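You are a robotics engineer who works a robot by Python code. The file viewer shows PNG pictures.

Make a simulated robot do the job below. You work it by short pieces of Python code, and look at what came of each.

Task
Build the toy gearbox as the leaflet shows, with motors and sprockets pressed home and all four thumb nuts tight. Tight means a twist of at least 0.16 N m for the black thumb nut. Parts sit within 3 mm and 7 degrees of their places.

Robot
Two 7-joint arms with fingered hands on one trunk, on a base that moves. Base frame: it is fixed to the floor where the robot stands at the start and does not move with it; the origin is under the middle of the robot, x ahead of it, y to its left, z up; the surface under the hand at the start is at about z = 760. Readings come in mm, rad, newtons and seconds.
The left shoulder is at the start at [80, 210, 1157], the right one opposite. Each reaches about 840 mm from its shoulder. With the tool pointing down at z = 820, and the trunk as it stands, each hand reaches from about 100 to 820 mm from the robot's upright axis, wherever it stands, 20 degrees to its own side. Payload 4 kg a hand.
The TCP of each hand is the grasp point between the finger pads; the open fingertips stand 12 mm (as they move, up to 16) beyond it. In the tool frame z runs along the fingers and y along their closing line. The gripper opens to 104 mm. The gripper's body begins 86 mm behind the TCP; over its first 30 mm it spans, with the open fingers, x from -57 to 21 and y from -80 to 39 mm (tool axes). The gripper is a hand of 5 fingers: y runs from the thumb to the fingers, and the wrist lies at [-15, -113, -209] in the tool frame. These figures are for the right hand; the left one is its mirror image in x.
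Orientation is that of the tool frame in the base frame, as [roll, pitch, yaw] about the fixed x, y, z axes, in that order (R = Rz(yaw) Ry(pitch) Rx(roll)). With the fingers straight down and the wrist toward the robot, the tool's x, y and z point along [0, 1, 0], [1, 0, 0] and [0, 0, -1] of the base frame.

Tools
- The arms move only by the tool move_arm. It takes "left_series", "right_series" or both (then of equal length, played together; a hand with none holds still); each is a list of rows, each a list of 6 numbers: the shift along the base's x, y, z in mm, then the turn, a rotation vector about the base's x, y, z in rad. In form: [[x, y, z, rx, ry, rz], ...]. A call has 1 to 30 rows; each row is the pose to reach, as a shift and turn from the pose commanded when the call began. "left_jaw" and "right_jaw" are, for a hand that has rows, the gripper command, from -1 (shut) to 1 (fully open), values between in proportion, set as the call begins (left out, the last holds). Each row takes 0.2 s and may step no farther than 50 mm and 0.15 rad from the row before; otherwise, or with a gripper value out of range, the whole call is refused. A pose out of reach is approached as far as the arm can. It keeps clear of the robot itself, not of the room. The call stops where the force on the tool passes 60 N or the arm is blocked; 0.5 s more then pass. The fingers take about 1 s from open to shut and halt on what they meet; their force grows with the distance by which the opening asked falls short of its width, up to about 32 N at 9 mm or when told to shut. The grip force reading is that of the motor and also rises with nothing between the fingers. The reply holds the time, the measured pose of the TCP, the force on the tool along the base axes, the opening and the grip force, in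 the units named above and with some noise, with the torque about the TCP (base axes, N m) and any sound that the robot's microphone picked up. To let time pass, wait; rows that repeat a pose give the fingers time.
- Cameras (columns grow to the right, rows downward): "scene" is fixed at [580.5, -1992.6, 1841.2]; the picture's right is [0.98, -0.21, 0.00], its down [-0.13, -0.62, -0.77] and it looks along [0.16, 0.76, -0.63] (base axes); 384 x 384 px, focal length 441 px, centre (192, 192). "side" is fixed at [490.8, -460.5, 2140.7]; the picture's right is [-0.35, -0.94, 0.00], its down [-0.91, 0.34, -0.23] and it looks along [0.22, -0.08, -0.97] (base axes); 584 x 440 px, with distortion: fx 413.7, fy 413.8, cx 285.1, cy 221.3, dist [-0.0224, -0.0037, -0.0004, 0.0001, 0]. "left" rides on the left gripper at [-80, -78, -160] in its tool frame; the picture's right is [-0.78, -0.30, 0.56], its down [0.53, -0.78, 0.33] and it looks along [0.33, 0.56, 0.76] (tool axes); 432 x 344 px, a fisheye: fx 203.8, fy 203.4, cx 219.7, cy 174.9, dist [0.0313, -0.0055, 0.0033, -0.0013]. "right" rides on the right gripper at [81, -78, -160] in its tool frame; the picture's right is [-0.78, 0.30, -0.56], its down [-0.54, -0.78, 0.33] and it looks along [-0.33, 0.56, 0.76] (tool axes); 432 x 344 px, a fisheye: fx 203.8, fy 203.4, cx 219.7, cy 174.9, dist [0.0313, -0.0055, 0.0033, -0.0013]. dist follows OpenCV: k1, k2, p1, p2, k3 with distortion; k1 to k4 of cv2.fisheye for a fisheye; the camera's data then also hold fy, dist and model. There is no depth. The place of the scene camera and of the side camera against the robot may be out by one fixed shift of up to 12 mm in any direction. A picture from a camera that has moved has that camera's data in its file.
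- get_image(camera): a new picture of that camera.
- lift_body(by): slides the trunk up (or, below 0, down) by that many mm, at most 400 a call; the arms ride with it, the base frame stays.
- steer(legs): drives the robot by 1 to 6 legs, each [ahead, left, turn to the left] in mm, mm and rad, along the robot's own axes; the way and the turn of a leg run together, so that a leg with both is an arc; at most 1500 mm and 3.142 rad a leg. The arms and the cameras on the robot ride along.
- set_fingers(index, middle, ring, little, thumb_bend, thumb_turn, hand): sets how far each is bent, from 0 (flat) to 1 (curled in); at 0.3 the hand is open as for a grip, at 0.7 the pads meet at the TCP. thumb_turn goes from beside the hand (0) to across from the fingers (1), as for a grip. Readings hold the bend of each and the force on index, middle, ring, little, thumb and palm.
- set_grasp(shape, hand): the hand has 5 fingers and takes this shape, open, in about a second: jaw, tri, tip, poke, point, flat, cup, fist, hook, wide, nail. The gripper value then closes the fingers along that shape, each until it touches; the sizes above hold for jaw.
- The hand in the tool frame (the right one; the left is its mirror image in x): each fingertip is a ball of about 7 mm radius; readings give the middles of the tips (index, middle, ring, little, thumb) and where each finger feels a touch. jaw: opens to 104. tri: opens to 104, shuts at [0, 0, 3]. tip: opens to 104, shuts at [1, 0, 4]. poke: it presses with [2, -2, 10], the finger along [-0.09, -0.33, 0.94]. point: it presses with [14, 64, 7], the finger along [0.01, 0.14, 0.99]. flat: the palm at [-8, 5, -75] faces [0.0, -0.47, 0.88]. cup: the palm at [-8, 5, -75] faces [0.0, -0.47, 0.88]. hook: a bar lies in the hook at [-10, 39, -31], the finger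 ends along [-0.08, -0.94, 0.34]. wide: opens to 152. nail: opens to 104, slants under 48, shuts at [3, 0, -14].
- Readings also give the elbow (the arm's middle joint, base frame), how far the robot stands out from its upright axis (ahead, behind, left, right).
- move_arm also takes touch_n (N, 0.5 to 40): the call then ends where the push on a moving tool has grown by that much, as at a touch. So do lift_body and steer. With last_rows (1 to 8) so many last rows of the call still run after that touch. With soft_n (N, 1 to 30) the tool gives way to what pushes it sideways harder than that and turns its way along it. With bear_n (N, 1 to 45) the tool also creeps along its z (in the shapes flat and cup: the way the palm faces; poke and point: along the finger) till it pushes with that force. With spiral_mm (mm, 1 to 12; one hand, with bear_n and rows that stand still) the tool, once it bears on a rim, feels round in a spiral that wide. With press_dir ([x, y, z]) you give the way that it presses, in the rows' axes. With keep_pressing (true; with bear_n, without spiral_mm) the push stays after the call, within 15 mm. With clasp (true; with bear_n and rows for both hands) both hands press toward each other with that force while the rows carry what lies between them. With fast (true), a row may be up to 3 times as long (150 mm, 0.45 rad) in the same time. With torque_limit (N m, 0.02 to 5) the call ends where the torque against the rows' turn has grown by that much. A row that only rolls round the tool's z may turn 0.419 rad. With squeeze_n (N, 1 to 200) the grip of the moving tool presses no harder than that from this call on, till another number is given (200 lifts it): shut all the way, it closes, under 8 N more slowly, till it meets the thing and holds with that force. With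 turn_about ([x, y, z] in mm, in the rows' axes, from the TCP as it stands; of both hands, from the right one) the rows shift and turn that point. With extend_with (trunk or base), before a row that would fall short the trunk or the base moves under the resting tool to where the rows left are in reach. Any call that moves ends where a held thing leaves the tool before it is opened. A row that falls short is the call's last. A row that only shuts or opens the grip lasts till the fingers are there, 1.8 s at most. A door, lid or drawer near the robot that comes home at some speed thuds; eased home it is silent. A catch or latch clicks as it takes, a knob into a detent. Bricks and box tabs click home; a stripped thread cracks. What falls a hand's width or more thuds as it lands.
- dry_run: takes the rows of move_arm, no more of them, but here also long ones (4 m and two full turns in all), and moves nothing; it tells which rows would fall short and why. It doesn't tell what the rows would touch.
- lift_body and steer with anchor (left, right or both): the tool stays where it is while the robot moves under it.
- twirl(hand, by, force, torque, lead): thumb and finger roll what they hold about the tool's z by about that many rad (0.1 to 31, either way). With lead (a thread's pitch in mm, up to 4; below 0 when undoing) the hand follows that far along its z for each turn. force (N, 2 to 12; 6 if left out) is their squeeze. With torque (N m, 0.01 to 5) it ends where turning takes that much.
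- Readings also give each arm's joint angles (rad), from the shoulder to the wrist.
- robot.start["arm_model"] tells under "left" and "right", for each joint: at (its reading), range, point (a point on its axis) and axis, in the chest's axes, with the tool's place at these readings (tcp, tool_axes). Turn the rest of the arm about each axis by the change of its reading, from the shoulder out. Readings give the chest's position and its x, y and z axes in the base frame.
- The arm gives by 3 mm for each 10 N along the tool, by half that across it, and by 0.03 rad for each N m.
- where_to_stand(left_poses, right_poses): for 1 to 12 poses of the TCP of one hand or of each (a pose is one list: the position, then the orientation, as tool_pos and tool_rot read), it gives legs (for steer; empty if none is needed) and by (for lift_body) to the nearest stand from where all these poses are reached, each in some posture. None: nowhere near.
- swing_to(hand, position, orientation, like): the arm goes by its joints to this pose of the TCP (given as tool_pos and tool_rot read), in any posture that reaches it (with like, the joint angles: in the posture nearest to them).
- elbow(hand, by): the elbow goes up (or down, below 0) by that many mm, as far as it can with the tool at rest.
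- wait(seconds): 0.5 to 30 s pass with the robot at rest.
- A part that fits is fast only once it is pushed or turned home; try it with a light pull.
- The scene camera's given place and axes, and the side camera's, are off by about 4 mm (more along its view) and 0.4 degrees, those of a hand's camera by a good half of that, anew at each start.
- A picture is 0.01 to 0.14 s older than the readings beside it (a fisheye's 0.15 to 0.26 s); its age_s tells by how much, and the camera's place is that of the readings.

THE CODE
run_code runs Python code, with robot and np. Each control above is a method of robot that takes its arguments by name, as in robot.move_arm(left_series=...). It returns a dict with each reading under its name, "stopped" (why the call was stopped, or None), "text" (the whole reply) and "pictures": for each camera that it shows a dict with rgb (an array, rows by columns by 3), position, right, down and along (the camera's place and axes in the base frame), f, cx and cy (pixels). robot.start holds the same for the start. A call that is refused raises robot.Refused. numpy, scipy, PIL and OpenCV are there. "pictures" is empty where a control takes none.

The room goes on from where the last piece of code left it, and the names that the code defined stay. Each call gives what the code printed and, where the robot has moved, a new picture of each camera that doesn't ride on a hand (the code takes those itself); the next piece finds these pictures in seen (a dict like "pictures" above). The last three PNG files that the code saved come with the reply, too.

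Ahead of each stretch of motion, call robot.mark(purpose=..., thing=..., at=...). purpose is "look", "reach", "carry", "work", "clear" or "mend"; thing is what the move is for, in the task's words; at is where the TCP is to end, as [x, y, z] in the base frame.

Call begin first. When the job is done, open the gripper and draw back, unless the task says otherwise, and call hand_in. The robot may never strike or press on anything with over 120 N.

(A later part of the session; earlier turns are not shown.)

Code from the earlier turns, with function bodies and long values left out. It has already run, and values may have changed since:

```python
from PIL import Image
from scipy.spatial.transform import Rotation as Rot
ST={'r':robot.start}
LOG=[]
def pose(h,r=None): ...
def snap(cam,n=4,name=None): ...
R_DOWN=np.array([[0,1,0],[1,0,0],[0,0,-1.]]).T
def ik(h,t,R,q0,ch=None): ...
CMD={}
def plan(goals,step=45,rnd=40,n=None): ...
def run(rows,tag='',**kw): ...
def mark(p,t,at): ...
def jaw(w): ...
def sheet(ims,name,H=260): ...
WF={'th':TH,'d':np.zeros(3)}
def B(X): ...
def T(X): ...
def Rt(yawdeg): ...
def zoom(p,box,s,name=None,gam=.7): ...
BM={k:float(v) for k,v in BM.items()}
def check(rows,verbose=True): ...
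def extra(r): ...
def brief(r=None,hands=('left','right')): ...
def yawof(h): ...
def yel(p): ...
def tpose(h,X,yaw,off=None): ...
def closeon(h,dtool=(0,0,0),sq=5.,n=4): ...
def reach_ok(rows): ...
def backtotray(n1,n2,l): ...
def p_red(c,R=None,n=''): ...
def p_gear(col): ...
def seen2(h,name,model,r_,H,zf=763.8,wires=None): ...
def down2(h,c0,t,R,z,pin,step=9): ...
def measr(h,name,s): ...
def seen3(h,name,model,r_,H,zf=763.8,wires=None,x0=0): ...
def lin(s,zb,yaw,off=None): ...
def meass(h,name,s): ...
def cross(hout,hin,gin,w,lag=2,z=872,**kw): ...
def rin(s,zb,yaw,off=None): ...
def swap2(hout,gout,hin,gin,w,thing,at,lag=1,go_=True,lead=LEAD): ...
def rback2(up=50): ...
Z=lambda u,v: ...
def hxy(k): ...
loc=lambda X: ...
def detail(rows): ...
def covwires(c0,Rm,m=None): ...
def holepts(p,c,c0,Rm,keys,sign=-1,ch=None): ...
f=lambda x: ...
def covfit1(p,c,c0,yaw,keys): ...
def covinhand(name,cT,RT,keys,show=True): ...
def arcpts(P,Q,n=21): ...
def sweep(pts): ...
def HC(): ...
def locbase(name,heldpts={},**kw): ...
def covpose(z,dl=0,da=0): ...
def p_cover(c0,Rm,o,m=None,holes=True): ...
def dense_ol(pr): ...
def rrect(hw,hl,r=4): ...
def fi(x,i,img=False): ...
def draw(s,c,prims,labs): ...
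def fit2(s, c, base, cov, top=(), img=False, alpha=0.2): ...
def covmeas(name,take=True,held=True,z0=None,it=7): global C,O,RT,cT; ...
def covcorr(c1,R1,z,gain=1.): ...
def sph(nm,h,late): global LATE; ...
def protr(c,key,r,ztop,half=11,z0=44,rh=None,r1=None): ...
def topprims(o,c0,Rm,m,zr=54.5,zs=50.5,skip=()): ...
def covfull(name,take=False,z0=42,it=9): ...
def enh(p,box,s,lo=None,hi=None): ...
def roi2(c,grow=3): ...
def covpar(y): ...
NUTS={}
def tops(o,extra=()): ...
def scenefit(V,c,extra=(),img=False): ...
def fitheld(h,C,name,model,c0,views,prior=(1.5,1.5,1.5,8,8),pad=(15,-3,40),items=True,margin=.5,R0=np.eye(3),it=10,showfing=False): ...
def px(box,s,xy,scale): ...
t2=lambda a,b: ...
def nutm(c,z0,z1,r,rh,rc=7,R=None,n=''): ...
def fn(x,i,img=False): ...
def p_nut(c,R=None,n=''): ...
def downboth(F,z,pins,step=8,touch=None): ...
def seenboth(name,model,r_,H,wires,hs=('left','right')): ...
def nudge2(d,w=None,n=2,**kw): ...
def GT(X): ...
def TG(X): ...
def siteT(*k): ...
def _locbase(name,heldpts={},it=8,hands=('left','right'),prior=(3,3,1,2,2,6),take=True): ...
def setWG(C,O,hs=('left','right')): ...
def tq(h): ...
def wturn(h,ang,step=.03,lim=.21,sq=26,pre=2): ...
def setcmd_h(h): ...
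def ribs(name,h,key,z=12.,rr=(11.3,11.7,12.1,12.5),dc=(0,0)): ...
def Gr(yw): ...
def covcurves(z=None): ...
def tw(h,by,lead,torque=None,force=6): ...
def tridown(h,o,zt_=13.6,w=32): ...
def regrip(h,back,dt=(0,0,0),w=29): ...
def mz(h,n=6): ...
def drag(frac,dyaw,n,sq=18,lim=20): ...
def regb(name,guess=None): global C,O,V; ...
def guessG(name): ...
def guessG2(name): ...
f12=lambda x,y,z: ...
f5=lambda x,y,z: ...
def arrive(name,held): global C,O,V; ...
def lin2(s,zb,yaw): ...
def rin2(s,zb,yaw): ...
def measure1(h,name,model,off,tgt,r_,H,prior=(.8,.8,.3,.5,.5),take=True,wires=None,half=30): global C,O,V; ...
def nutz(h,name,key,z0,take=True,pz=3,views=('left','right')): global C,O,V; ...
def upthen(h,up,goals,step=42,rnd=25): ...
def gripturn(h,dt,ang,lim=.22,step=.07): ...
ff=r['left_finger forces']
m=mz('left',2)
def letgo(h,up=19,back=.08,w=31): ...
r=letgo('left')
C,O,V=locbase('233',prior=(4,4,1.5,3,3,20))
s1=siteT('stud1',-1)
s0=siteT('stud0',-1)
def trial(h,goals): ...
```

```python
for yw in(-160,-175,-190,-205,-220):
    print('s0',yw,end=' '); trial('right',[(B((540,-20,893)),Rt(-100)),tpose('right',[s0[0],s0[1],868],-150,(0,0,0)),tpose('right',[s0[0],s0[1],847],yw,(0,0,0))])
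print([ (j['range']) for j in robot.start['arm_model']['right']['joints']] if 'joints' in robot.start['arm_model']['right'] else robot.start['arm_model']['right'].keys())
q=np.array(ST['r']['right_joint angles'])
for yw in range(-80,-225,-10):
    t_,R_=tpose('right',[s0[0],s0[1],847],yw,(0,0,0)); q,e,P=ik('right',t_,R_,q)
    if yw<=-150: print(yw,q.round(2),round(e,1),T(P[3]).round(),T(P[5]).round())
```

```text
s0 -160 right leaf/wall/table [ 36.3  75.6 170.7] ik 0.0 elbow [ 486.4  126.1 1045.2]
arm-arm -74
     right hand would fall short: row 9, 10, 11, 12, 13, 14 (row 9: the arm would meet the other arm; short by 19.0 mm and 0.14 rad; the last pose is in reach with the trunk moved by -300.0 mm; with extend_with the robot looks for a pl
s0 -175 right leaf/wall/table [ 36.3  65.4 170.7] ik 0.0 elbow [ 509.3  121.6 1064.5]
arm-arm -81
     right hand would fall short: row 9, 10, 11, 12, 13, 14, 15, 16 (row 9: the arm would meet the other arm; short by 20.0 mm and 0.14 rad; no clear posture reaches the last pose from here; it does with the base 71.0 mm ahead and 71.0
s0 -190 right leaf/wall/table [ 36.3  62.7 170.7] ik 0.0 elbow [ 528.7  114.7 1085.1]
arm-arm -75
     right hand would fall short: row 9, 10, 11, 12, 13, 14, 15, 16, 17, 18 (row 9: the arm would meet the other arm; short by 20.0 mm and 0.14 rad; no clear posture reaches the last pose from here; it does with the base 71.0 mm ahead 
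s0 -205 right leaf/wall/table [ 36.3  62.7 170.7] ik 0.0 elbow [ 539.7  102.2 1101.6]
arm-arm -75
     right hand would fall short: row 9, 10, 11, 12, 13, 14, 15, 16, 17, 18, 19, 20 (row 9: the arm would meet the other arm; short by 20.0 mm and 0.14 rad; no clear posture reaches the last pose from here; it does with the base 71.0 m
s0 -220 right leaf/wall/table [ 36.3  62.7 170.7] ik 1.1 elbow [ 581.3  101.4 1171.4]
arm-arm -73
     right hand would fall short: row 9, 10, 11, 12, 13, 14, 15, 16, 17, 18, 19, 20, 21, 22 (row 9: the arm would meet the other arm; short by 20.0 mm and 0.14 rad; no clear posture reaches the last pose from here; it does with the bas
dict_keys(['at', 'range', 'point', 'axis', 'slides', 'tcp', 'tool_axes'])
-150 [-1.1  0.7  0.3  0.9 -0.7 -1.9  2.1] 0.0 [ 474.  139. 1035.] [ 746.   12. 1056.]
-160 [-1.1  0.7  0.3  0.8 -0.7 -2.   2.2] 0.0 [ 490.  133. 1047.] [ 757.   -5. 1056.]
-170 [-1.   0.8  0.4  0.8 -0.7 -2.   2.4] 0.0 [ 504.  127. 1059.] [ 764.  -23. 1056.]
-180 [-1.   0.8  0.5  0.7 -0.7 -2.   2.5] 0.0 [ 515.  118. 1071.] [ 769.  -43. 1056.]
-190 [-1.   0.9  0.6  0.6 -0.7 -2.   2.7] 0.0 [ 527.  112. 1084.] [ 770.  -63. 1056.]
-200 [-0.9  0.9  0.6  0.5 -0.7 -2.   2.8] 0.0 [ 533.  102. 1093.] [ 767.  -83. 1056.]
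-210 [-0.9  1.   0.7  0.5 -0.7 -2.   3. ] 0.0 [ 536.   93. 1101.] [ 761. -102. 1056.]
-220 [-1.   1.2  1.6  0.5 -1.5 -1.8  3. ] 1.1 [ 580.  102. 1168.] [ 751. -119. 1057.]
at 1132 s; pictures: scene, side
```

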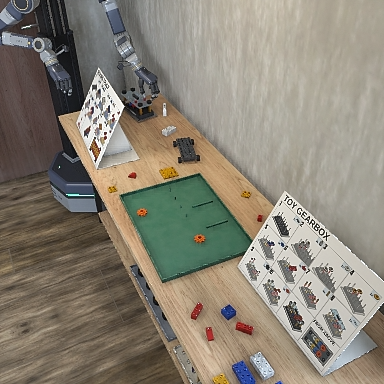

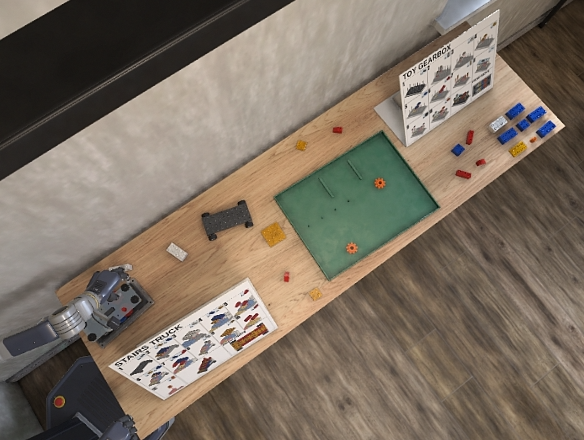

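```python
ims=[]
for c in ['left','right','side']:
    p=snap(c,2); ims.append(zoom(p,(0,0,p['rgb'].shape[1],p['rgb'].shape[0]),2))
sheet(ims[:2],'a.png',620); Image.fromarray(ims[2]).save('b.png')
for i,(tag,r) in enumerate(LOG[-75:]):
    def yw(h):
        R=Rot.from_euler('xyz',r[h+'_tool_rot']).as_matrix(); return np.degrees(Rot.from_matrix(R@R_DOWN.T).as_rotvec()[2]-WF['th'])
    print(len(LOG)-75+i,tag,r.get('time'),(r['stopped'] or '')[:25],'L',T(r['left_tool_pos']),round(yw('left')),r['left_gripper_width'],r['left_force'],r['left_wrist_torque'][2],'R',T(r['right_tool_pos']),round(yw('right')),r['right_gripper_width'],r['right_wrist_torque'][2])
```

```text
6 39.6 [0.2, -0.4, 0.3] -0.02 R [523.1  -9.6 775.9] -27 35.7 0.01
243  798.8  L [781.3  75.1 887.1] -76 39.6 [-0.2, 0.2, 0.0] 0.03 R [520.3 -11.2 774.7] -27 18.2 -0.03
244  804.1  L [780.6  75.6 886.8] -76 39.6 [0.3, 0.6, 0.5] -0.01 R [ 652.2 -275.1  856.6] -111 17.7 0.0
245  806.2 stopped in row 8 (right h L [780.7  75.6 886.8] -76 39.6 [0.7, -1.2, -0.4] 0.02 R [ 651.2 -274.8  850.8] -111 20.2 -0.01
246  807.7  L [780.7  75.6 886.7] -76 39.6 [-0.1, -0.2, 0.5] 0.0 R [ 650.  -275.2  849.1] -123 21.0 -0.01
247 twirl 843.7  L [780.6  75.6 886.8] -76 39.6 [-0.4, -0.3, 0.3] -0.02 R [ 649.6 -275.4  846.5] -123 29.2 -0.02
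248 twirl 864.3 it turns too hard, or the L [780.6  75.7 886.9] -76 39.6 [0.8, -0.3, -0.2] -0.03 R [ 649.9 -275.5  846.7] -123 28.8 0.02
249  866.4  L [780.5  75.6 886.8] -76 39.6 [-0.1, 1.0, -0.4] -0.02 R [ 653.  -275.6  864.5] -96 30.1 0.03
250  867.3  L [780.5  75.7 886.9] -76 39.6 [-0.7, -0.1, 0.2] 0.01 R [ 653.  -275.7  864.5] -96 101.1 0.02
251  870.2  L [780.4  75.6 886.9] -76 39.6 [0.2, 0.6, 0.5] -0.02 R [ 651.5 -274.9  847.4] -96 33.5 -0.04
252  871.7  L [780.4  75.8 886.9] -76 39.6 [0.5, 0.0, -0.2] -0.01 R [ 651.7 -274.   845. ] -96 18.5 0.05
253  875.9  L [780.9  75.4 886.7] -76 39.6 [-0.3, -0.2, 0.5] -0.04 R [ 653.7 -275.9  844.4] -147 15.6 0.18
254  878.6  L [780.5  75.6 886.9] -76 39.6 [-0.4, 0.4, -0.4] 0.02 R [ 652.  -276.2  846.5] -112 30.7 0.01
255  880.1  L [780.8  75.7 886.8] -76 39.6 [-1.5, -0.6, 0.1] 0.02 R [ 654.  -275.8  845.4] -112 15.1 0.02
256  883.9  L [780.6  75.9 886.9] -76 39.6 [0.2, -0.1, 0.8] 0.03 R [ 651.7 -275.9  845.1] -146 13.4 0.2
257 wait 884.4  L [780.6  75.9 886.9] -76 39.6 [0.2, -0.2, 0.2] -0.02 R [ 651.6 -276.   845.1] -146 13.4 0.19
258 wait 884.9  L [780.6  75.9 886.9] -76 39.6 [-0.3, -0.9, -0.4] 0.0 R [ 651.6 -276.   845.1] -146 13.4 0.2
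259 wait 885.4  L [780.4  76.1 887. ] -76 39.6 [0.1, 0.5, -0.3] 0.03 R [ 651.8 -274.6  845.5] -146 12.5 0.17
260 wait 885.9  L [780.4  75.8 886.9] -76 39.6 [-0.5, 0.1, 0.5] -0.02 R [ 651.8 -275.   845.5] -146 12.9 0.18
261 wait 886.4  L [780.5  75.9 886.9] -76 39.6 [0.0, 0.0, 0.1] 0.0 R [ 651.8 -275.   845.5] -146 12.9 0.18
262 wait 886.9  L [780.4  76.  886.9] -76 39.6 [-0.2, 0.3, 0.1] 0.0 R [ 651.7 -274.8  845.5] -146 12.7 0.16
263  893.5  L [779.6  75.9 887.4] -76 39.6 [0.2, 0.2, 0.6] 0.01 R [395.  -22.2 890.6] -76 36.7 -0.02
264  894.4  L [779.6  75.9 887.5] -76 91.7 [-0.5, -0.1, 0.4] -0.02 R [394.8 -22.4 890.4] -76 36.7 0.02
265  898.1  L [ 698.3 -151.6  867. ] -79 59.5 [-0.1, -0.2, 0.3] 0.02 R [395.  -22.5 888.6] -76 36.7 -0.01
266  899.7  L [ 698.5 -149.5  845.9] -79 59.5 [-0.4, 0.2, -0.3] 0.0 R [395.  -22.5 888.7] -76 36.7 0.02
267  901.4  L [ 700.2 -151.1  849.6] -78 39.8 [1.8, -2.1, 5.2] -0.06 R [395.1 -22.2 888.7] -76 36.7 0.01
268  904.1  L [ 698.8 -148.1  845.3] -79 54.4 [-0.9, 0.5, 4.0] 0.0 R [394.9 -22.2 888.9] -76 36.7 -0.01
269  905.6  L [ 699.5 -152.2  846.6] -78 40.0 [3.2, -1.1, 10.4] 0.07 R [395.  -22.4 888.6] -76 36.7 0.01
270 wait 906.1  L [ 698.6 -152.5  855.5] -78 35.7 [4.4, -2.2, 13.5] -0.05 R [395.  -21.8 890.9] -76 36.7 -0.01
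271 wait 906.6  L [ 701.9 -152.7  855.4] -78 31.1 [4.8, 5.6, 30.0] 0.21 R [396.5 -19.5 890.2] -76 36.7 0.0
272 wait 907.1  L [ 697.5 -149.8  855.6] -78 26.6 [0.1, 1.4, 15.4] -0.04 R [394.7 -20.1 890.7] -76 36.7 0.0
273 wait 907.6  L [ 698.6 -150.7  856.3] -79 19.0 [-0.7, 6.8, 31.3] 0.09 R [394.9 -20.6 890.7] -76 36.7 0.02
274  909.0 stopped in row 5 (left ha L [ 697.  -150.4  857.8] -79 0.1 [1.9, -1.8, 3.8] 0.0 R [395.1 -22.  889.8] -76 36.7 0.02
275  910.1  L [ 698.6 -150.5  870.7] -79 0.1 [-0.2, -0.5, -0.8] 0.01 R [395.1 -22.4 889.6] -76 36.7 0.01
276  912.6  L [ 690.8 -244.6  863.1] -127 32.9 [-0.7, -1.0, -0.1] 0.0 R [395.1 -22.2 889.5] -76 36.7 -0.01
277  914.0  L [ 689.3 -245.6  850.1] -127 32.9 [-0.1, -0.3, -0.3] -0.02 R [395.1 -22.4 889.4] -76 36.7 0.01
278  914.9  L [ 691.3 -244.3  844.7] -127 32.9 [0.2, 0.0, 0.3] -0.01 R [395.1 -22.4 889.4] -76 36.7 -0.03
279  916.8  L [ 691.5 -244.3  845.1] -127 19.5 [1.9, 1.2, 0.1] 0.01 R [395.3 -22.5 889.4] -76 36.7 0.0
280  918.4 stopped in row 5 (left ha L [ 687.8 -250.8  845.8] -130 18.2 [1.8, 4.6, 1.6] -0.03 R [395.5 -22.  889.5] -76 36.7 -0.03
281  920.7 stopped in row 9 (left ha L [ 667.1 -268.2  847.5] -135 3.6 [2.5, -2.1, 1.6] -0.07 R [394.3 -22.6 889.8] -76 36.7 -0.02
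282  922.9  L [ 665.4 -269.   878.1] -135 0.0 [-0.1, 0.5, -0.3] -0.04 R [394.6 -22.5 889.9] -76 36.7 0.03
283  925.9  L [778.7  78.  888.7] -76 31.1 [-0.7, 0.7, 0.4] -0.01 R [394.6 -21.2 889.8] -76 36.7 0.01
284  926.8  L [779.9  77.5 888.5] -76 31.1 [0.2, 0.3, 0.5] 0.0 R [394.6 -21.2 889.8] -76 92.3 -0.01
285 drive 930.5  L [292.4 215.  889. ] 0 31.1 [0.0, -0.2, 0.1] -0.03 R [ 295.9 -183.1  889.2] 0 92.3 0.01
286 drive 939.6  L [ 304.2 -851.6  888.7] 0 31.1 [0.3, 0.5, 0.4] -0.02 R [  309.7 -1248.3   889.8] 0 92.3 0.0
287  956.5  L [  469.9 -1052.8   801.9] -31 31.1 [0.4, -0.2, -0.2] 0.01 R [  665.3 -1162.    803.1] 34 33.8 0.07
288  958.2  L [  467.9 -1056.4   776.7] -31 31.1 [0.0, 0.6, 0.3] 0.0 R [  664.7 -1161.8   776.9] 34 33.8 0.0
289  959.8  L [  467.7 -1056.4   776.7] -31 21.2 [-0.3, -0.1, 0.3] 0.01 R [  664.7 -1161.7   777.3] 34 19.9 0.0
290  961.3  L [  469.9 -1056.5   808.6] -31 21.2 [-1.5, -0.7, -0.8] 0.01 R [  664.1 -1160.9   808.3] 34 20.6 -0.01
291  964.8  L [ 310.5 -850.4  889.6] 1 21.2 [-0.3, 0.1, -0.1] -0.01 R [  314.9 -1252.3   891.4] 1 20.6 0.0
292 drive 970.2  L [333.7 214.5 889.5] -1 20.2 [-1.1, -0.2, 0.1] -0.03 R [ 325.8 -187.1  891.2] -1 20.9 -0.01
293 drive 973.8  L [763.1  89.7 889.6] -73 20.1 [0.4, -0.1, -0.2] -0.01 R [379.2 -24.1 891.2] -73 21.0 -0.01
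294  976.5  L [ 724.2 -223.5  857. ] -80 19.9 [-0.6, 0.4, -0.3] 0.01 R [381.4 -26.6 891.6] -73 21.0 -0.02
295  979.0 stopped in row 10 (left h L [ 724.6 -222.6  850. ] -80 17.5 [-0.8, 0.3, 0.9] -0.04 R [381.5 -26.6 891.5] -73 19.6 -0.04
296  982.1  L [ 725.  -222.6  850. ] -80 17.5 [-0.8, -0.3, 1.0] -0.05 R [655.1 -62.8 859.1] -25 19.5 0.01
297  984.6 stopped in row 9 (right h L [ 725.  -222.6  850. ] -80 17.5 [-1.3, -0.1, 0.5] 0.02 R [655.1 -60.1 850. ] -25 21.0 0.01
298 twirl 1042.0 it turns too hard, or the L [ 724.2 -223.7  847.9] -80 22.0 [0.4, -0.9, 0.0] -0.02 R [655.3 -59.7 849.7] -25 21.8 -0.01
299 twirl 1095.6 it turns too hard, or the L [ 724.1 -223.6  847.8] -80 30.4 [-0.8, -0.5, 0.6] 0.0 R [656.6 -59.6 847.6] -25 32.7 -0.01
300  1098.7  L [ 724.8 -224.1  864.2] -45 30.4 [-0.2, 0.2, -0.2] -0.06 R [376.1 -27.6 888.5] -73 30.2 0.04
301  1099.6  L [ 723.2 -222.5  864.7] -45 95.1 [-0.2, 0.2, 0.4] 0.02 R [377.5 -27.3 890.1] -73 30.2 0.01
302  1109.1  L [ 723.8 -222.2  847.4] -45 31.9 [0.1, -1.0, 0.3] -0.02 R [377.5 -27.3 890.1] -73 30.2 0.0
303  1110.9  L [ 724.2 -221.8  845.8] -45 16.0 [-0.1, 0.1, -1.6] 0.0 R [377.6 -27.2 890.1] -73 30.2 0.02
304  1116.0  L [ 719.2 -225.5  850.8] -113 0.2 [-2.8, -8.3, 2.6] 0.06 R [375.4 -26.3 890.8] -73 30.2 -0.01
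305  1116.9 stopped in row 3 (left ha L [ 720.3 -230.1  855.7] -113 0.2 [2.7, -3.0, 2.1] 0.03 R [376.9 -26.5 891.5] -73 30.2 0.01
306  1120.7  L [ 723.  -217.   862.3] -38 32.2 [-0.3, 0.1, -0.3] 0.01 R [376.5 -26.3 891.6] -73 30.2 -0.05
307  1122.3  L [ 723.5 -217.1  843.4] -38 32.1 [-0.2, 0.5, 6.9] -0.02 R [377.  -26.4 891.5] -73 30.3 0.0
308  1123.4  L [ 723.5 -217.8  846. ] -38 32.2 [-0.7, -0.4, -0.2] 0.0 R [377.3 -26.9 891.3] -73 30.0 0.02
309  1124.7  L [ 723.8 -219.1  847.3] -38 15.0 [-2.5, -0.7, 0.6] -0.04 R [376.9 -26.9 891.3] -73 30.0 -0.01
310  1127.3  L [ 725.6 -217.2  846.7] -58 13.1 [0.2, 3.2, -0.3] 0.21 R [378.  -25.7 890.5] -73 30.0 0.02
311 wait 1127.8  L [ 723.6 -217.7  847. ] -58 12.8 [0.2, 1.9, 0.2] 0.19 R [377.7 -25.8 890.4] -73 30.0 0.04
312 wait 1128.3  L [ 723.6 -218.   847. ] -58 12.5 [-1.4, 2.9, -0.5] 0.2 R [377.7 -25.5 890.5] -73 30.0 0.01
313  1129.1  L [ 725.5 -218.6  846.3] -53 15.2 [0.0, 1.5, -1.7] 0.14 R [377.6 -26.1 890.3] -73 30.0 -0.02
314  1131.5  L [ 724.6 -217.3  867.4] -54 28.6 [0.0, 0.2, 0.2] 0.01 R [377.7 -25.8 890.4] -73 30.0 0.0
at 1132 s; pictures: a.png, b.png
```

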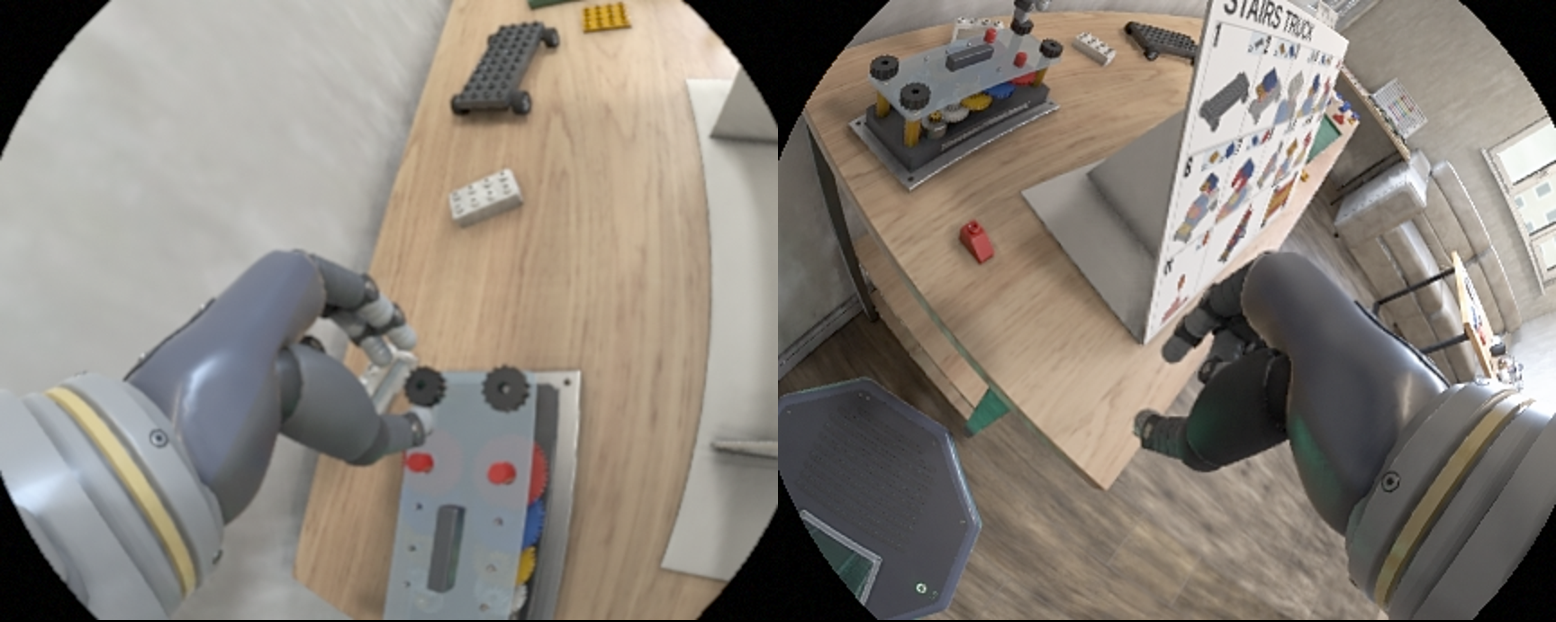

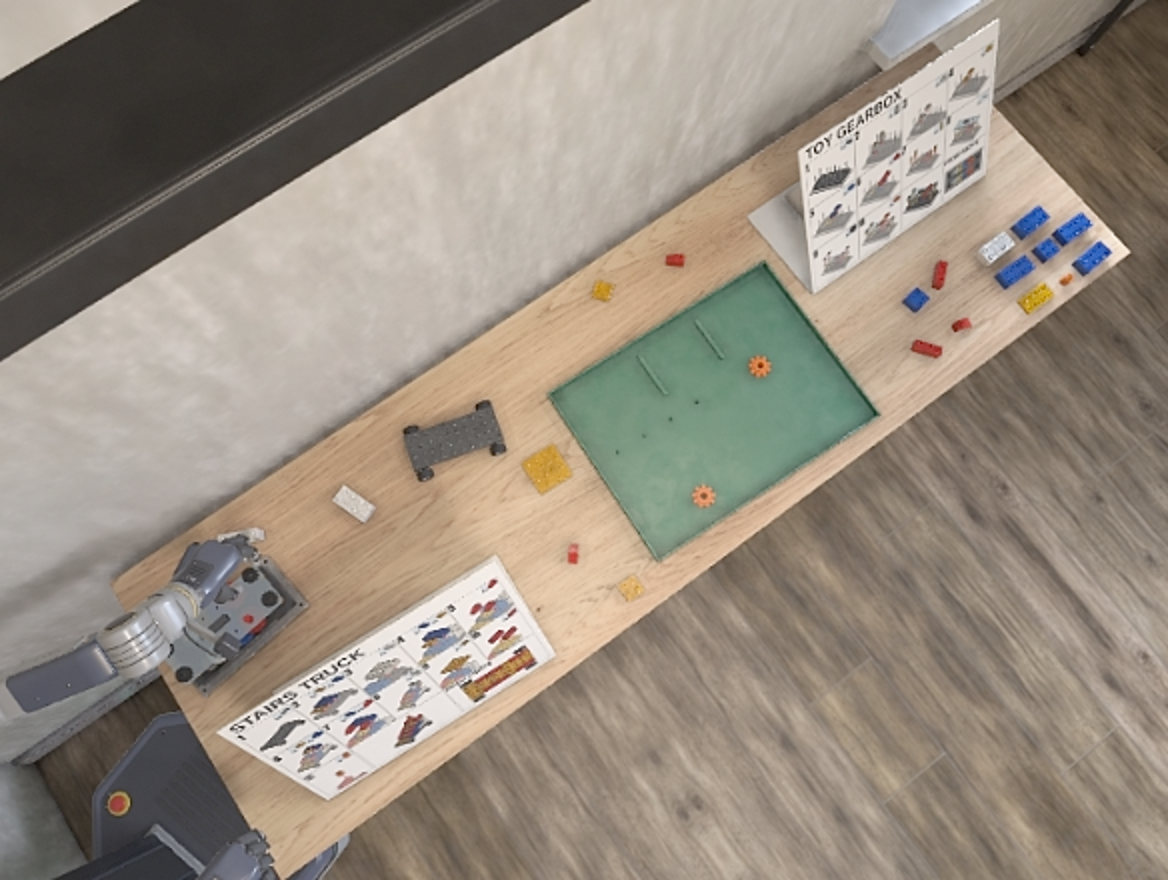

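```python
print(ST['r']['left_fingertips']); 
for i in (309,310,312,313): print(LOG[i][1]['left_fingertips'],LOG[i][1]['left_finger forces'],LOG[i][1]['left_touch'] if 'left_touch' in LOG[i][1] else None)
print({k:(np.round(v,1) if np.isscalar(v) else v) for k,v in BM.items()})
for n in ['stud0','stud1','red']:
    for sa in (-1,1): print(n,sa,siteT(n,sa))
print(T(CMD['left'][0]),yawof('left'),T(pose('left')[0]))
```

```text
[[-9.4, 23.2, 3.8], [8.6, 22.2, 3.9], [24.8, -7.5, -56.1], [36.4, -7.5, -62.0], [-0.4, -24.3, 3.3]]
[[-9.5, 14.2, 4.1], [8.9, 15.0, 3.6], [24.8, -7.6, -58.6], [36.1, -8.3, -65.0], [0.1, -15.6, 3.4]] [10.7, 10.0, 0.0, 0.0, 20.3, 0.1] [[-5.3, 12.1, 4.5], [7.1, 11.2, 4.7], None, None, [0.0, -10.5, 3.4]]
[[-9.1, 15.9, 5.1], [8.6, 13.2, 4.6], [25.0, -3.9, -65.7], [37.4, -6.3, -71.3], [-2.7, -15.7, 3.4]] [13.1, 16.4, 0.0, 0.0, 24.3, 0.0] [[-7.5, 11.6, 4.1], [4.0, 11.2, 6.1], None, None, [-2.0, -11.7, 2.5]]
[[-8.6, 14.8, 3.9], [10.3, 14.4, 3.8], [25.0, -3.9, -65.7], [37.4, -6.3, -71.3], [0.1, -15.8, 3.0]] [11.0, 12.9, 0.0, 0.0, 22.7, 0.1] [[-7.1, 11.8, 4.4], [7.3, 10.9, 4.6], None, None, [-0.1, -10.8, 2.6]]
[[-8.6, 14.8, 3.9], [8.7, 15.5, 3.8], [25.0, -3.9, -65.7], [37.4, -6.3, -71.3], [1.8, -16.4, 2.5]] [4.7, 5.6, 0.0, 0.0, 8.0, 0.0] [[-7.2, 10.9, 4.0], [5.3, 10.6, 4.5], None, None, [0.7, -11.1, 3.3]]
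{'zt': np.float64(788.7), 'zf': np.float64(768.5), 'hw': np.float64(41.6), 'l1': np.float64(12.6), 'l0': np.float64(-178.6), 'fw': np.float64(55.2), 'f1': np.float64(24.3), 'f0': np.float64(-193.9), 'sw': np.float64(47.4), 's1': np.float64(16.1), 's0': np.float64(-183.8), 'row': np.float64(24.9), 'sock': np.float64(-25.0), 'rs': np.float64(11.5), 'x0': np.float64(-44.6), 'x1': np.float64(-68.7), 'x2': np.float64(-95.6), 'x3': np.float64(-122.2), 'st': np.float64(-167.1), 'p0': np.float64(12.3), 'p1': np.float64(18.1), 'p2': np.float64(23.7), 'p3': np.float64(30.2), 'za': np.float64(45.1), 'zs': np.float64(50.9), 'rp': np.float64(3.5), 'ra': np.float64(1.6), 'rst': np.float64(2.6), 'sd': np.float64(17.1)}
stud0 -1 [655.4 -57.9 788.7]
stud0 1 [704.9 -52.1 788.7]
stud1 -1 [ 674.6 -223.8  788.7]
stud1 1 [ 724.2 -218.1  788.7]
red -1 [ 669.5 -179.2  788.7]
red 1 [ 719.  -173.5  788.7]
[ 725.6 -217.2  866.5] -53.343130215829454 [ 724.6 -217.3  867.4]
at 1132 s; pictures: none, as the robot has not moved
```

```python
h='left'
s=siteT('stud1',-1)
g=tpose(h,[s[0],s[1],864],-93,off=[.5,.6,0])
rows=plan({h:[g]},25,0); check(rows); print(len(rows[h]),reach_ok(rows))
mark('reach','black thumb nut',g[0]-[0,0,18])
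run(rows,left_jaw=jaw(32)); brief(hands=(h,))
cm,o=nutz(h,'234',('stud1',-1),832.6,pz=.5)
```

```text
left leaf/wall/table [ 44.7  59.1 194.2] ik 0.0 elbow [ 765.9  174.9 1011.5]
arm-arm 188
12 True
t 1134.4 stopped   
  left T [ 674.3 -224.   864.3] rot [-3.138, -0.004, 0.477] F [0.2, -0.6, -0.6] M [0.02, 0.02, 0.01] w 28.8 ff [0.0, 0.0, 0.1, 0.0, 0.0, 0.0] elb [ 763.7  172.7 1010.9]
 loc left [-0.8  1.1 -0.5 -3.2 -3.5  1.7] rms 4.1 sd [0.06, 0.08, 0.14]
 loc right [ 0.1 -0.6 -0.2  1.6 -2.   0.4] rms 7.1 sd [0.12, 0.11, 0.13]
 nut [0.5 0.3 0.4] in tool [ 1.3  0.1 31. ] rms [6.9 7.1] sd [0.17, 0.23, 0.28]
at 1134 s; pictures: scene, side, fit.png
```

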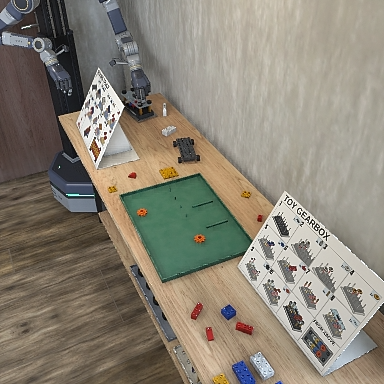

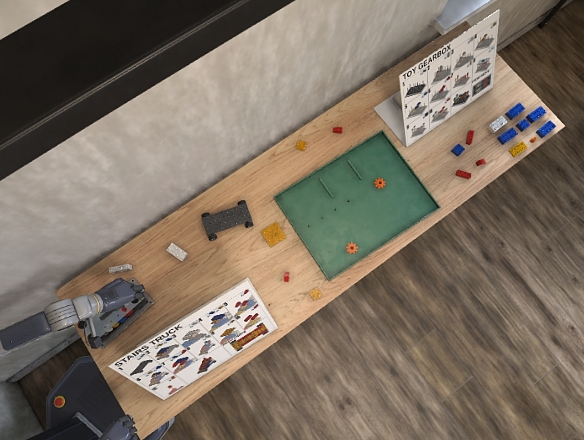

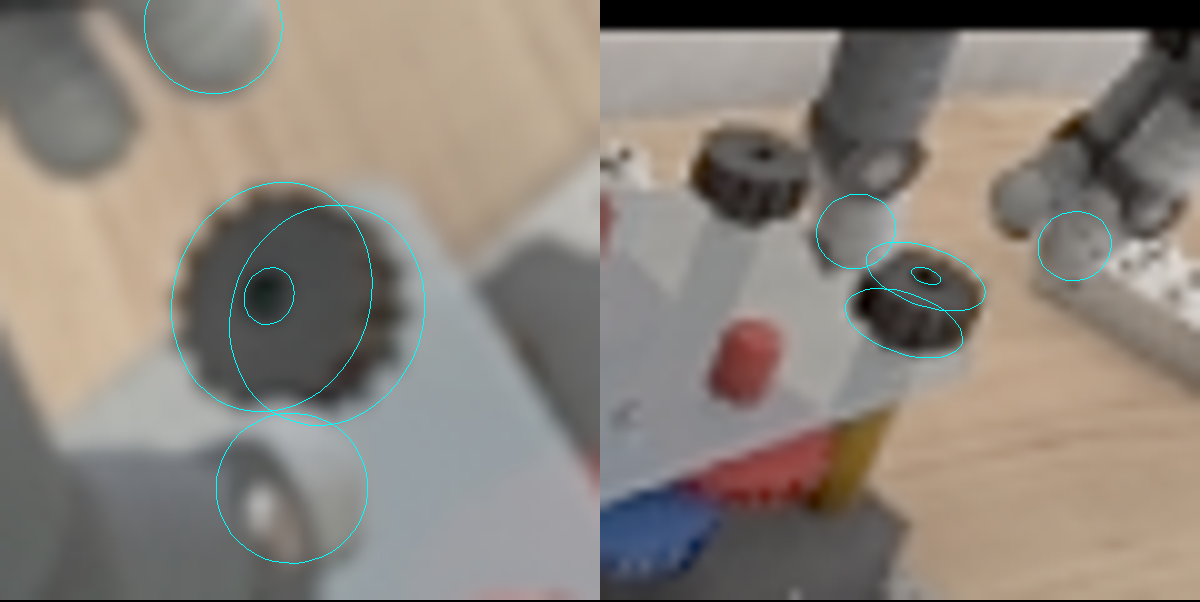

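```python
tridown(h,o,zt_=14,w=32)
cm,o=nutz(h,'235',('stud1',-1),832.6,pz=.5)
```

```text
[  0.4   0.8 -17. ]
t 1136.4 stopped   
  left T [ 673.2 -223.9  847.3] rot [-3.138, -0.004, 0.479] F [1.1, -0.2, 1.2] M [-0.02, 0.02, 0.01] w 28.8 ff [0.1, 0.1, 0.1, 0.0, 0.0, 0.0] elb [ 766.   177.4 1010.5]
[[-9.4, 23.2, 3.8], [9.2, 23.6, 3.7], [-0.4, -24.3, 3.3]] None
 loc left [ 0.3  0.7  1.2 -2.9  1.1 -2.9] rms 4.1 sd [0.07, 0.08, 0.16]
 loc right [ 0.2 -0.7 -0.3  0.7 -2.5  0.1] rms 7.1 sd [0.12, 0.11, 0.14]
 nut [1.1 0.  0.3] in tool [ 2.   0.2 16.3] rms [6.6 6. ] sd [0.18, 0.22, 0.29]
at 1136 s; pictures: scene, side, fit.png
```

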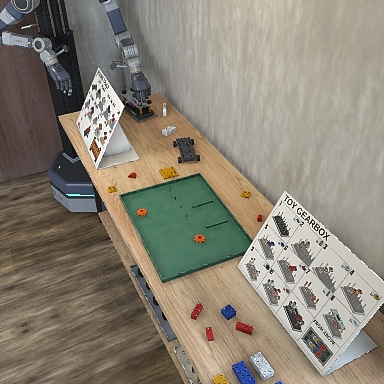

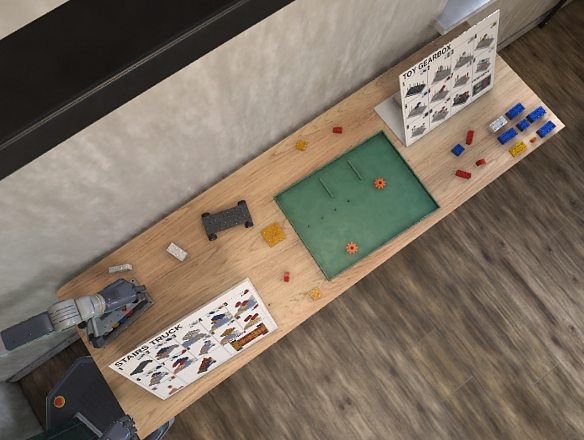

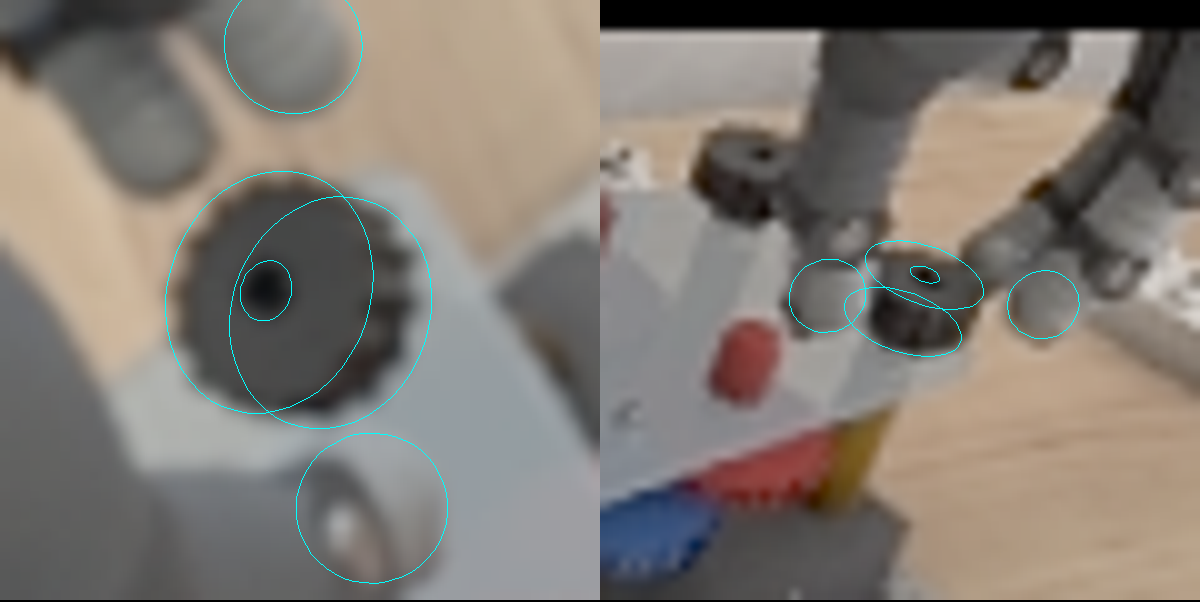

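```python
cm,o2=nutz(h,'236',('stud1',-1),832.6,pz=.5,take=False)
print(T(CMD[h][0]))
```

```text
Traceback (most recent call last):
  File "code335", line 1, in <module>
    cm,o2=nutz(h,'236',('stud1',-1),832.6,pz=.5,take=False)
          ~~~~^^^^^^^^^^^^^^^^^^^^^^^^^^^^^^^^^^^^^^^^^^^^^
  File "code316", line 6, in nutz
    C,O,V=locbase(name,{h:(np.r_[s[:2],z0]+cylpts(16,-3,17)-t)@R},take=take,hands=views)
          ~~~~~~~^^^^^^^^^^^^^^^^^^^^^^^^^^^^^^^^^^^^^^^^^^^^^^^^^^^^^^^^^^^^^^^^^^^^^^^
  File "code208", line 6, in locbase
    def locbase(name,heldpts={},**kw): return _locbase(name,{**EXTRAHELD,**heldpts},**kw)
                                              ~~~~~~~~^^^^^^^^^^^^^^^^^^^^^^^^^^^^^^^^^^^
  File "code256", line 6, in _locbase
    O={h:cam(snap(h,5,h[0]+name) if take else PICS[h[0]+name]) for h in('left','right')}
                                              ~~~~^^^^^^^^^^^
KeyError: 'l236'
at 1136 s; pictures: none, as the robot has not moved
```

```python
NUTS[('stud1',-1)]=NUTS[('stud1',1)]
cm,o2=nutz(h,'236',('stud1',-1),832.6,pz=.5)
print(T(CMD[h][0]),NUTS)
```

```text
loc left [ 0.3  0.7  1.3 -0.8 -0.2 -2.5] rms 4.2 sd [0.07, 0.08, 0.15]
 loc right [ 0.2 -0.7 -0.3  0.3 -1.7 -0.5] rms 7.1 sd [0.12, 0.11, 0.14]
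 nut [ 1.1 -0.1 -0.1] in tool [ 2.   0.3 16.4] rms [6.7 6. ] sd [0.17, 0.21, 0.28]
[ 675.  -222.7  847. ] {('stud0', 1): 43.72344999749998, ('stud0', -1): 43.72344999749998, ('stud1', 1): 43.72344999749998, ('stud1', -1): 43.72344999749998}
at 1136 s; pictures: fit.png
```

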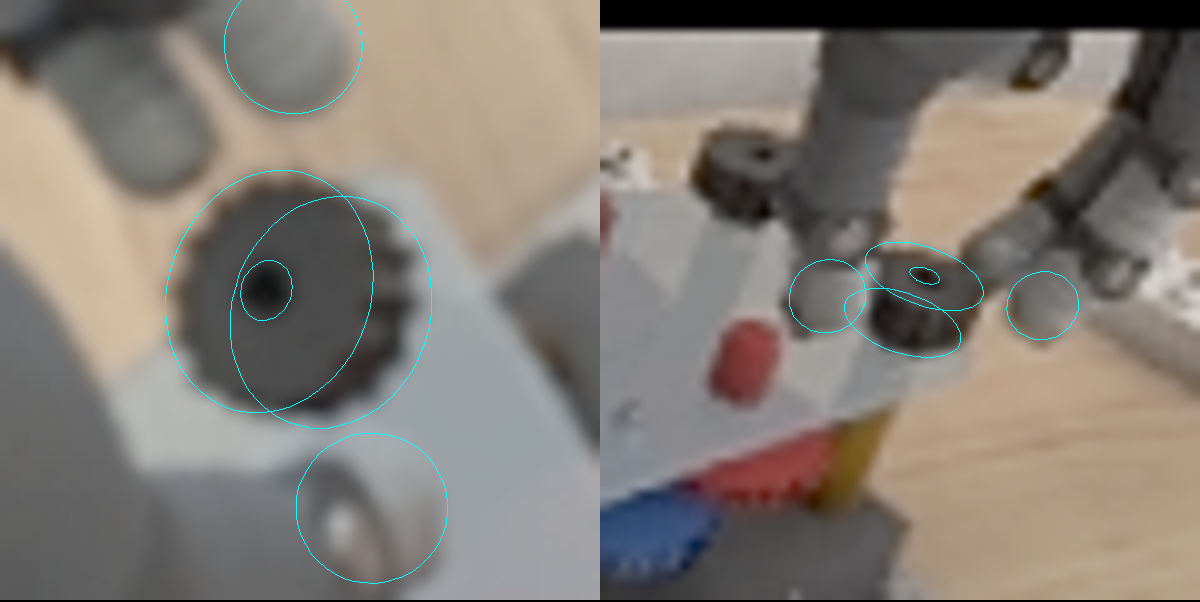

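```python
mark('work','black thumb nut',CMD[h][0]-[0,0,2])
closeon(h,(.4,-.2,1.9),sq=22,n=4); tq(h)
cm,o=nutz(h,'237',('stud1',-1),832.6,pz=.5)
```

```text
t 1137.7 stopped   
  left T [ 673.  -223.1  846.4] rot [-3.138, -0.004, 0.479] F [-0.5, 0.9, 0.2] M [-0.01, 0.04, 0.01] w 15.3 ff [10.2, 10.0, 0.0, 0.0, 20.8, 0.0] elb [ 763.5  182.5 1009.8]
  F tool [ 0.1  0.  -0. ] M tool [0.01, -0.04, -0.01] ff [10.2, 10.0, 0.0, 0.0, 20.8, 0.0] 
  tips [[-9.7, 14.2, 3.3], [9.7, 16.1, 3.9], [-0.2, -16.0, 3.3]] 
  touch [[-8.2, 10.1, 4.0], [7.1, 12.3, 3.7], [0.7, -11.1, 2.8]]
 loc left [ 0.8  0.1  0.6 -0.6  2.  -2. ] rms 4.1 sd [0.07, 0.08, 0.17]
 loc right [-0.2 -0.6 -0.   0.8 -0.4 -0.5] rms 7.2 sd [0.12, 0.11, 0.12]
 nut [ 1.5 -0.7  0.8] in tool [ 2.2  1.1 13. ] rms [5.3 5.5] sd [0.22, 0.3, 0.37]
at 1138 s; pictures: scene, side, fit.png
```

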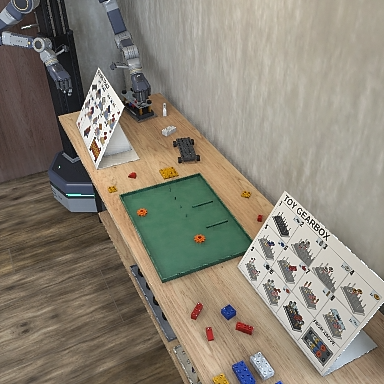

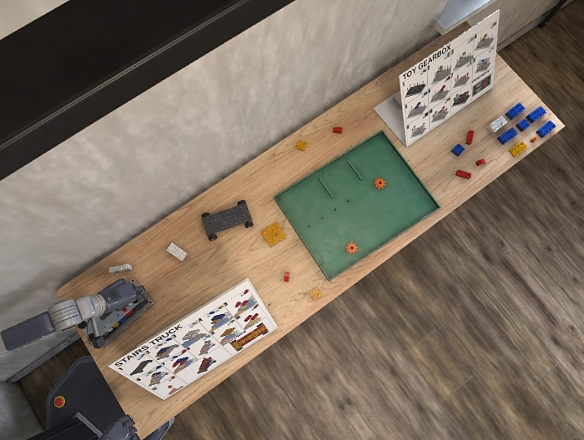

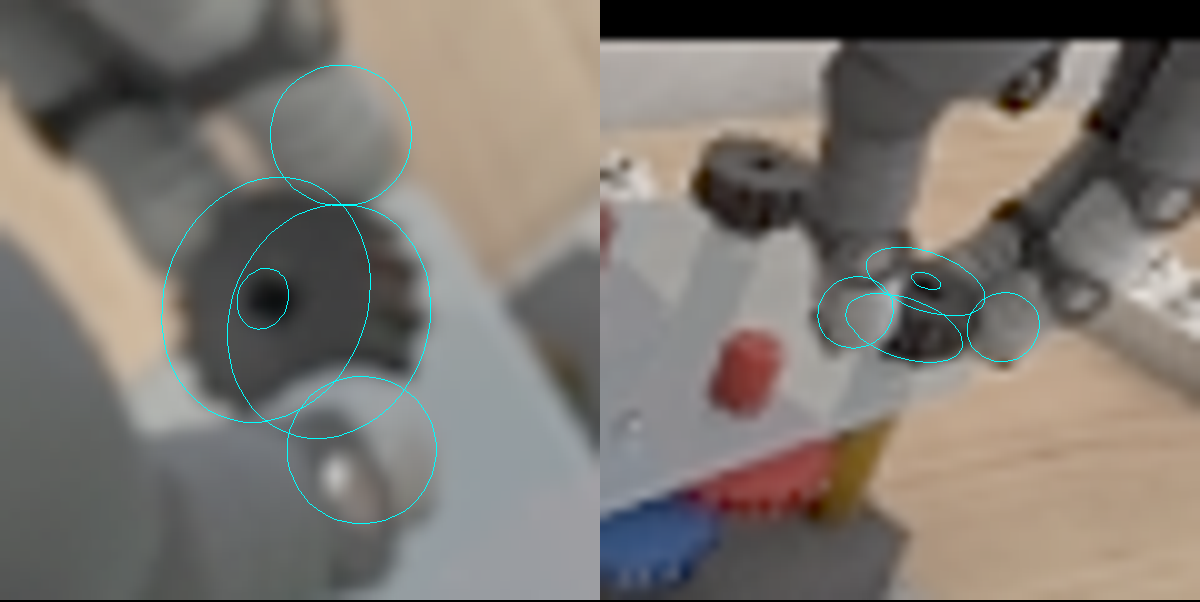

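```python
r=wturn(h,.35,step=.05,lim=.21,sq=24,pre=0)
```

```text
t 1139.5 stopped   
  left T [ 676.5 -223.1  845.8] rot [-3.138, -0.002, 0.133] F [1.2, 3.2, 0.0] M [0.0, 0.0, 0.17] w 13.6 ff [10.3, 13.6, 0.0, 0.0, 23.9, 0.0] elb [ 778.   169.6 1015.8]
['stops so far: 1']
  F tool [ 1.6 -3.   0. ] M tool [0.0, -0.001, -0.17] ff [10.3, 13.6, 0.0, 0.0, 23.9, 0.0] 
  tips [[-10.3, 14.3, 4.0], [9.4, 15.5, 2.8], [-3.9, -15.7, 3.4]] 
  touch [[-8.1, 10.1, 4.0], [7.2, 11.4, 3.0], [-3.0, -11.0, 3.0]]
  turned deg 19.9
at 1139 s; pictures: scene, side
```

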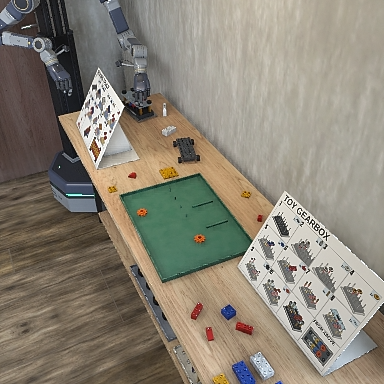

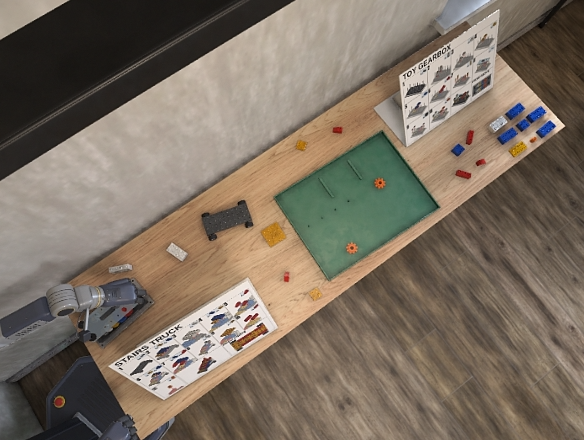

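```python
def wturn2(h,ang,d=(0,0,0),step=.05,lim=.21,sq=25,hold=2):
    y0=yawof(h); n=int(round(ang/step)); d=np.array(d,float)
    rows=[np.r_[d*(i+1)/n,0,0,-step*(i+1)] for i in range(n)]; rows+= [rows[-1]]*hold
    r=run({h:rows},torque_limit=lim,squeeze_n=sq,**{h+'_jaw':-1}); setcmd_h(h); brief(hands=(h,)); extra(r); tq(h); print('  turned deg',round(y0-yawof(h),1),'yaw',round(yawof(h))); return r
r=wturn2(h,.25,d=(.3,1.,0),lim=.1,hold=0)
```

```text
t 1140.9 stopped   
  left T [ 674.7 -223.   846.4] rot [-3.138, 0.0, -0.112] F [0.7, -2.1, 0.8] M [-0.02, -0.02, 0.25] w 13.6 ff [12.8, 16.9, 0.0, 0.0, 24.9, 0.0] elb [ 788.7  157.9 1025.3]
['stops so far: 1']
  F tool [ 0.9  2.  -0.8] M tool [-0.018, 0.021, -0.25] ff [12.8, 16.9, 0.0, 0.0, 24.9, 0.0] 
  tips [[-10.0, 15.1, 4.2], [9.4, 15.5, 2.8], [-2.9, -14.5, 4.1]] 
  touch [[-7.4, 11.4, 3.8], [7.4, 12.2, 2.8], [-1.9, -9.4, 2.8]]
  turned deg 14.0 yaw -127
at 1141 s; pictures: scene, side
```

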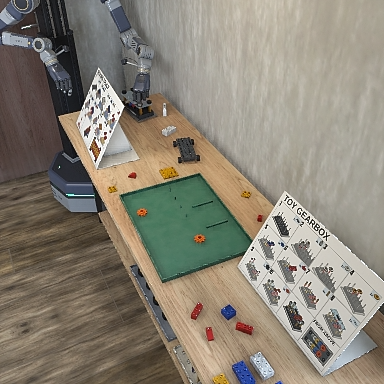

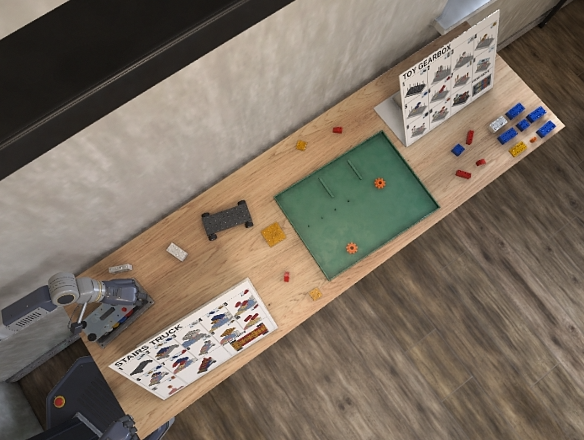

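```python
mark('clear','black thumb nut',CMD[h][0]+[0,0,21])
letgo(h,up=21,back=.1,w=32)
def Rtt(yaw,deg):   # thumb side lower by deg
    return Rt(yaw)@Rot.from_rotvec([-np.radians(deg),0,0]).as_matrix()
R=Rtt(-60,3); print((R@[0,-17,0])[2],(R@[0,17,0])[2])
s=siteT('stud0',-1)
for yw in(-30,-45,-60,-90,-110,-130):
    R=Rtt(yw,3); print(yw); trial(h,[(B([s[0],s[1],864])-R@[.5,.6,0],R)])
```

```text
F tool [-0.8  2.7 -0.7] M tool [-0.0, -0.0, -0.08] ff [4.0, 5.2, 0.0, 0.0, 5.4, 0.1] 
  tips [[-10.2, 15.4, 4.0], [9.1, 16.4, 3.9], [-0.1, -15.8, 3.4]] 
  touch [[-6.5, 10.5, 4.4], [5.9, 12.6, 3.6], [0.5, -10.2, 2.8]]
t 1144.2 stopped   
  left T [ 674.9 -222.8  867. ] rot [-3.139, 0.0, -0.028] F [0.9, -1.2, -0.2] M [0.01, -0.01, 0.0] w 32.1 ff [0.0, 0.0, 0.0, 0.0, 0.0, 0.0] elb [ 786.   158.8 1023.1]
-0.8897112561300452 0.8897112561300452
-30
left leaf/wall/table [ 18.1  41.7 171.7] ik 0.0 elbow [728.1 249.5 987.8]
arm-arm 61
     every row is in reach
-45
left leaf/wall/table [ 45.3  41.9 170.6] ik 0.0 elbow [725.9 289.1 985.6]
arm-arm 75
     every row is in reach
-60
left leaf/wall/table [ 63.3  42.1 170.5] ik 0.0 elbow [713.2 327.  988.2]
arm-arm 97
     every row is in reach
-90
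left leaf/wall/table [ 85.5  43.2 170.5] ik 0.0 elbow [685.  358.8 995.8]
arm-arm 100
     every row is in reach
-110
left leaf/wall/table [ 92.   42.  170.9] ik 0.0 elbow [684.4 344.6 992.6]
arm-arm 128
     every row is in reach
-130
left leaf/wall/table [ 94.8  40.8 170.5] ik 0.0 elbow [701.7 314.8 987. ]
arm-arm 167
     every row is in reach
at 1144 s; pictures: scene, side
```

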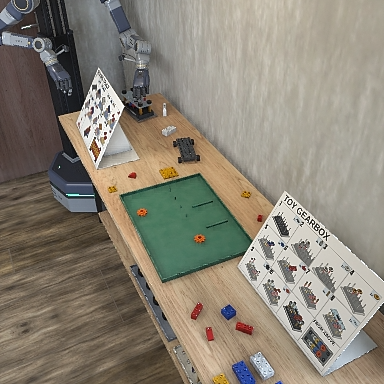

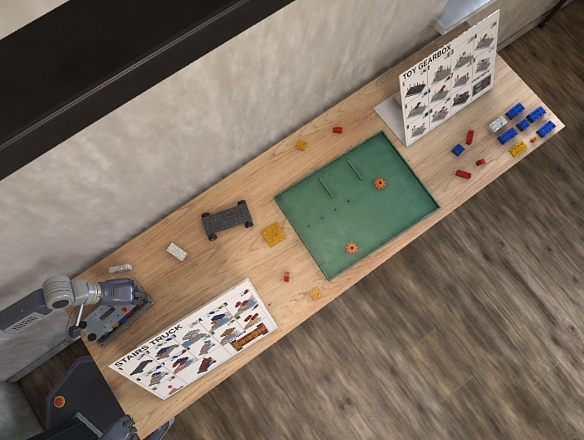

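```python
R=Rtt(-55,3); g=(B([s[0],s[1],864.5])-R@[.5,.6,0],R)
mid=((CMD[h][0]+g[0])/2+[0,0,10],Rtt(-88,1.5))
rows=plan({h:[mid,g]},40,40); check(rows); print(len(rows[h]),reach_ok(rows))
mark('reach','black thumb nut',g[0]-[0,0,18])
run(rows,left_jaw=jaw(32)); brief(hands=(h,))
cm,o=nutz(h,'238',('stud0',-1),832.6,pz=.5)
```

```text
left leaf/wall/table [ 59.3  41.5 170.6] ik 0.0 elbow [718.4 315.1 986.8]
arm-arm 91
13 True
t 1147.4 stopped   
  left T [654.9 -58.  863. ] rot [3.09, -0.008, 1.129] F [0.0, 0.0, 0.0] M [0.01, -0.02, -0.02] w 32.1 ff [0.0, 0.1, 0.0, 0.1, 0.1, 0.1] elb [718.2 317.  989.4]
 loc left [-0.4  0.8  2.6  1.9  6.2  0.1] rms 5.4 sd [0.11, 0.16, 0.22]
 loc right [ 0.5 -0.1 -0.4  1.4 -1.3  1.1] rms 6.9 sd [0.13, 0.13, 0.15]
 nut [0.8 0.5 0.1] in tool [ 1.4 -1.5 33.5] rms [6.6 8. ] sd [0.24, 0.2, 0.31]
at 1147 s; pictures: scene, side, fit.png
```

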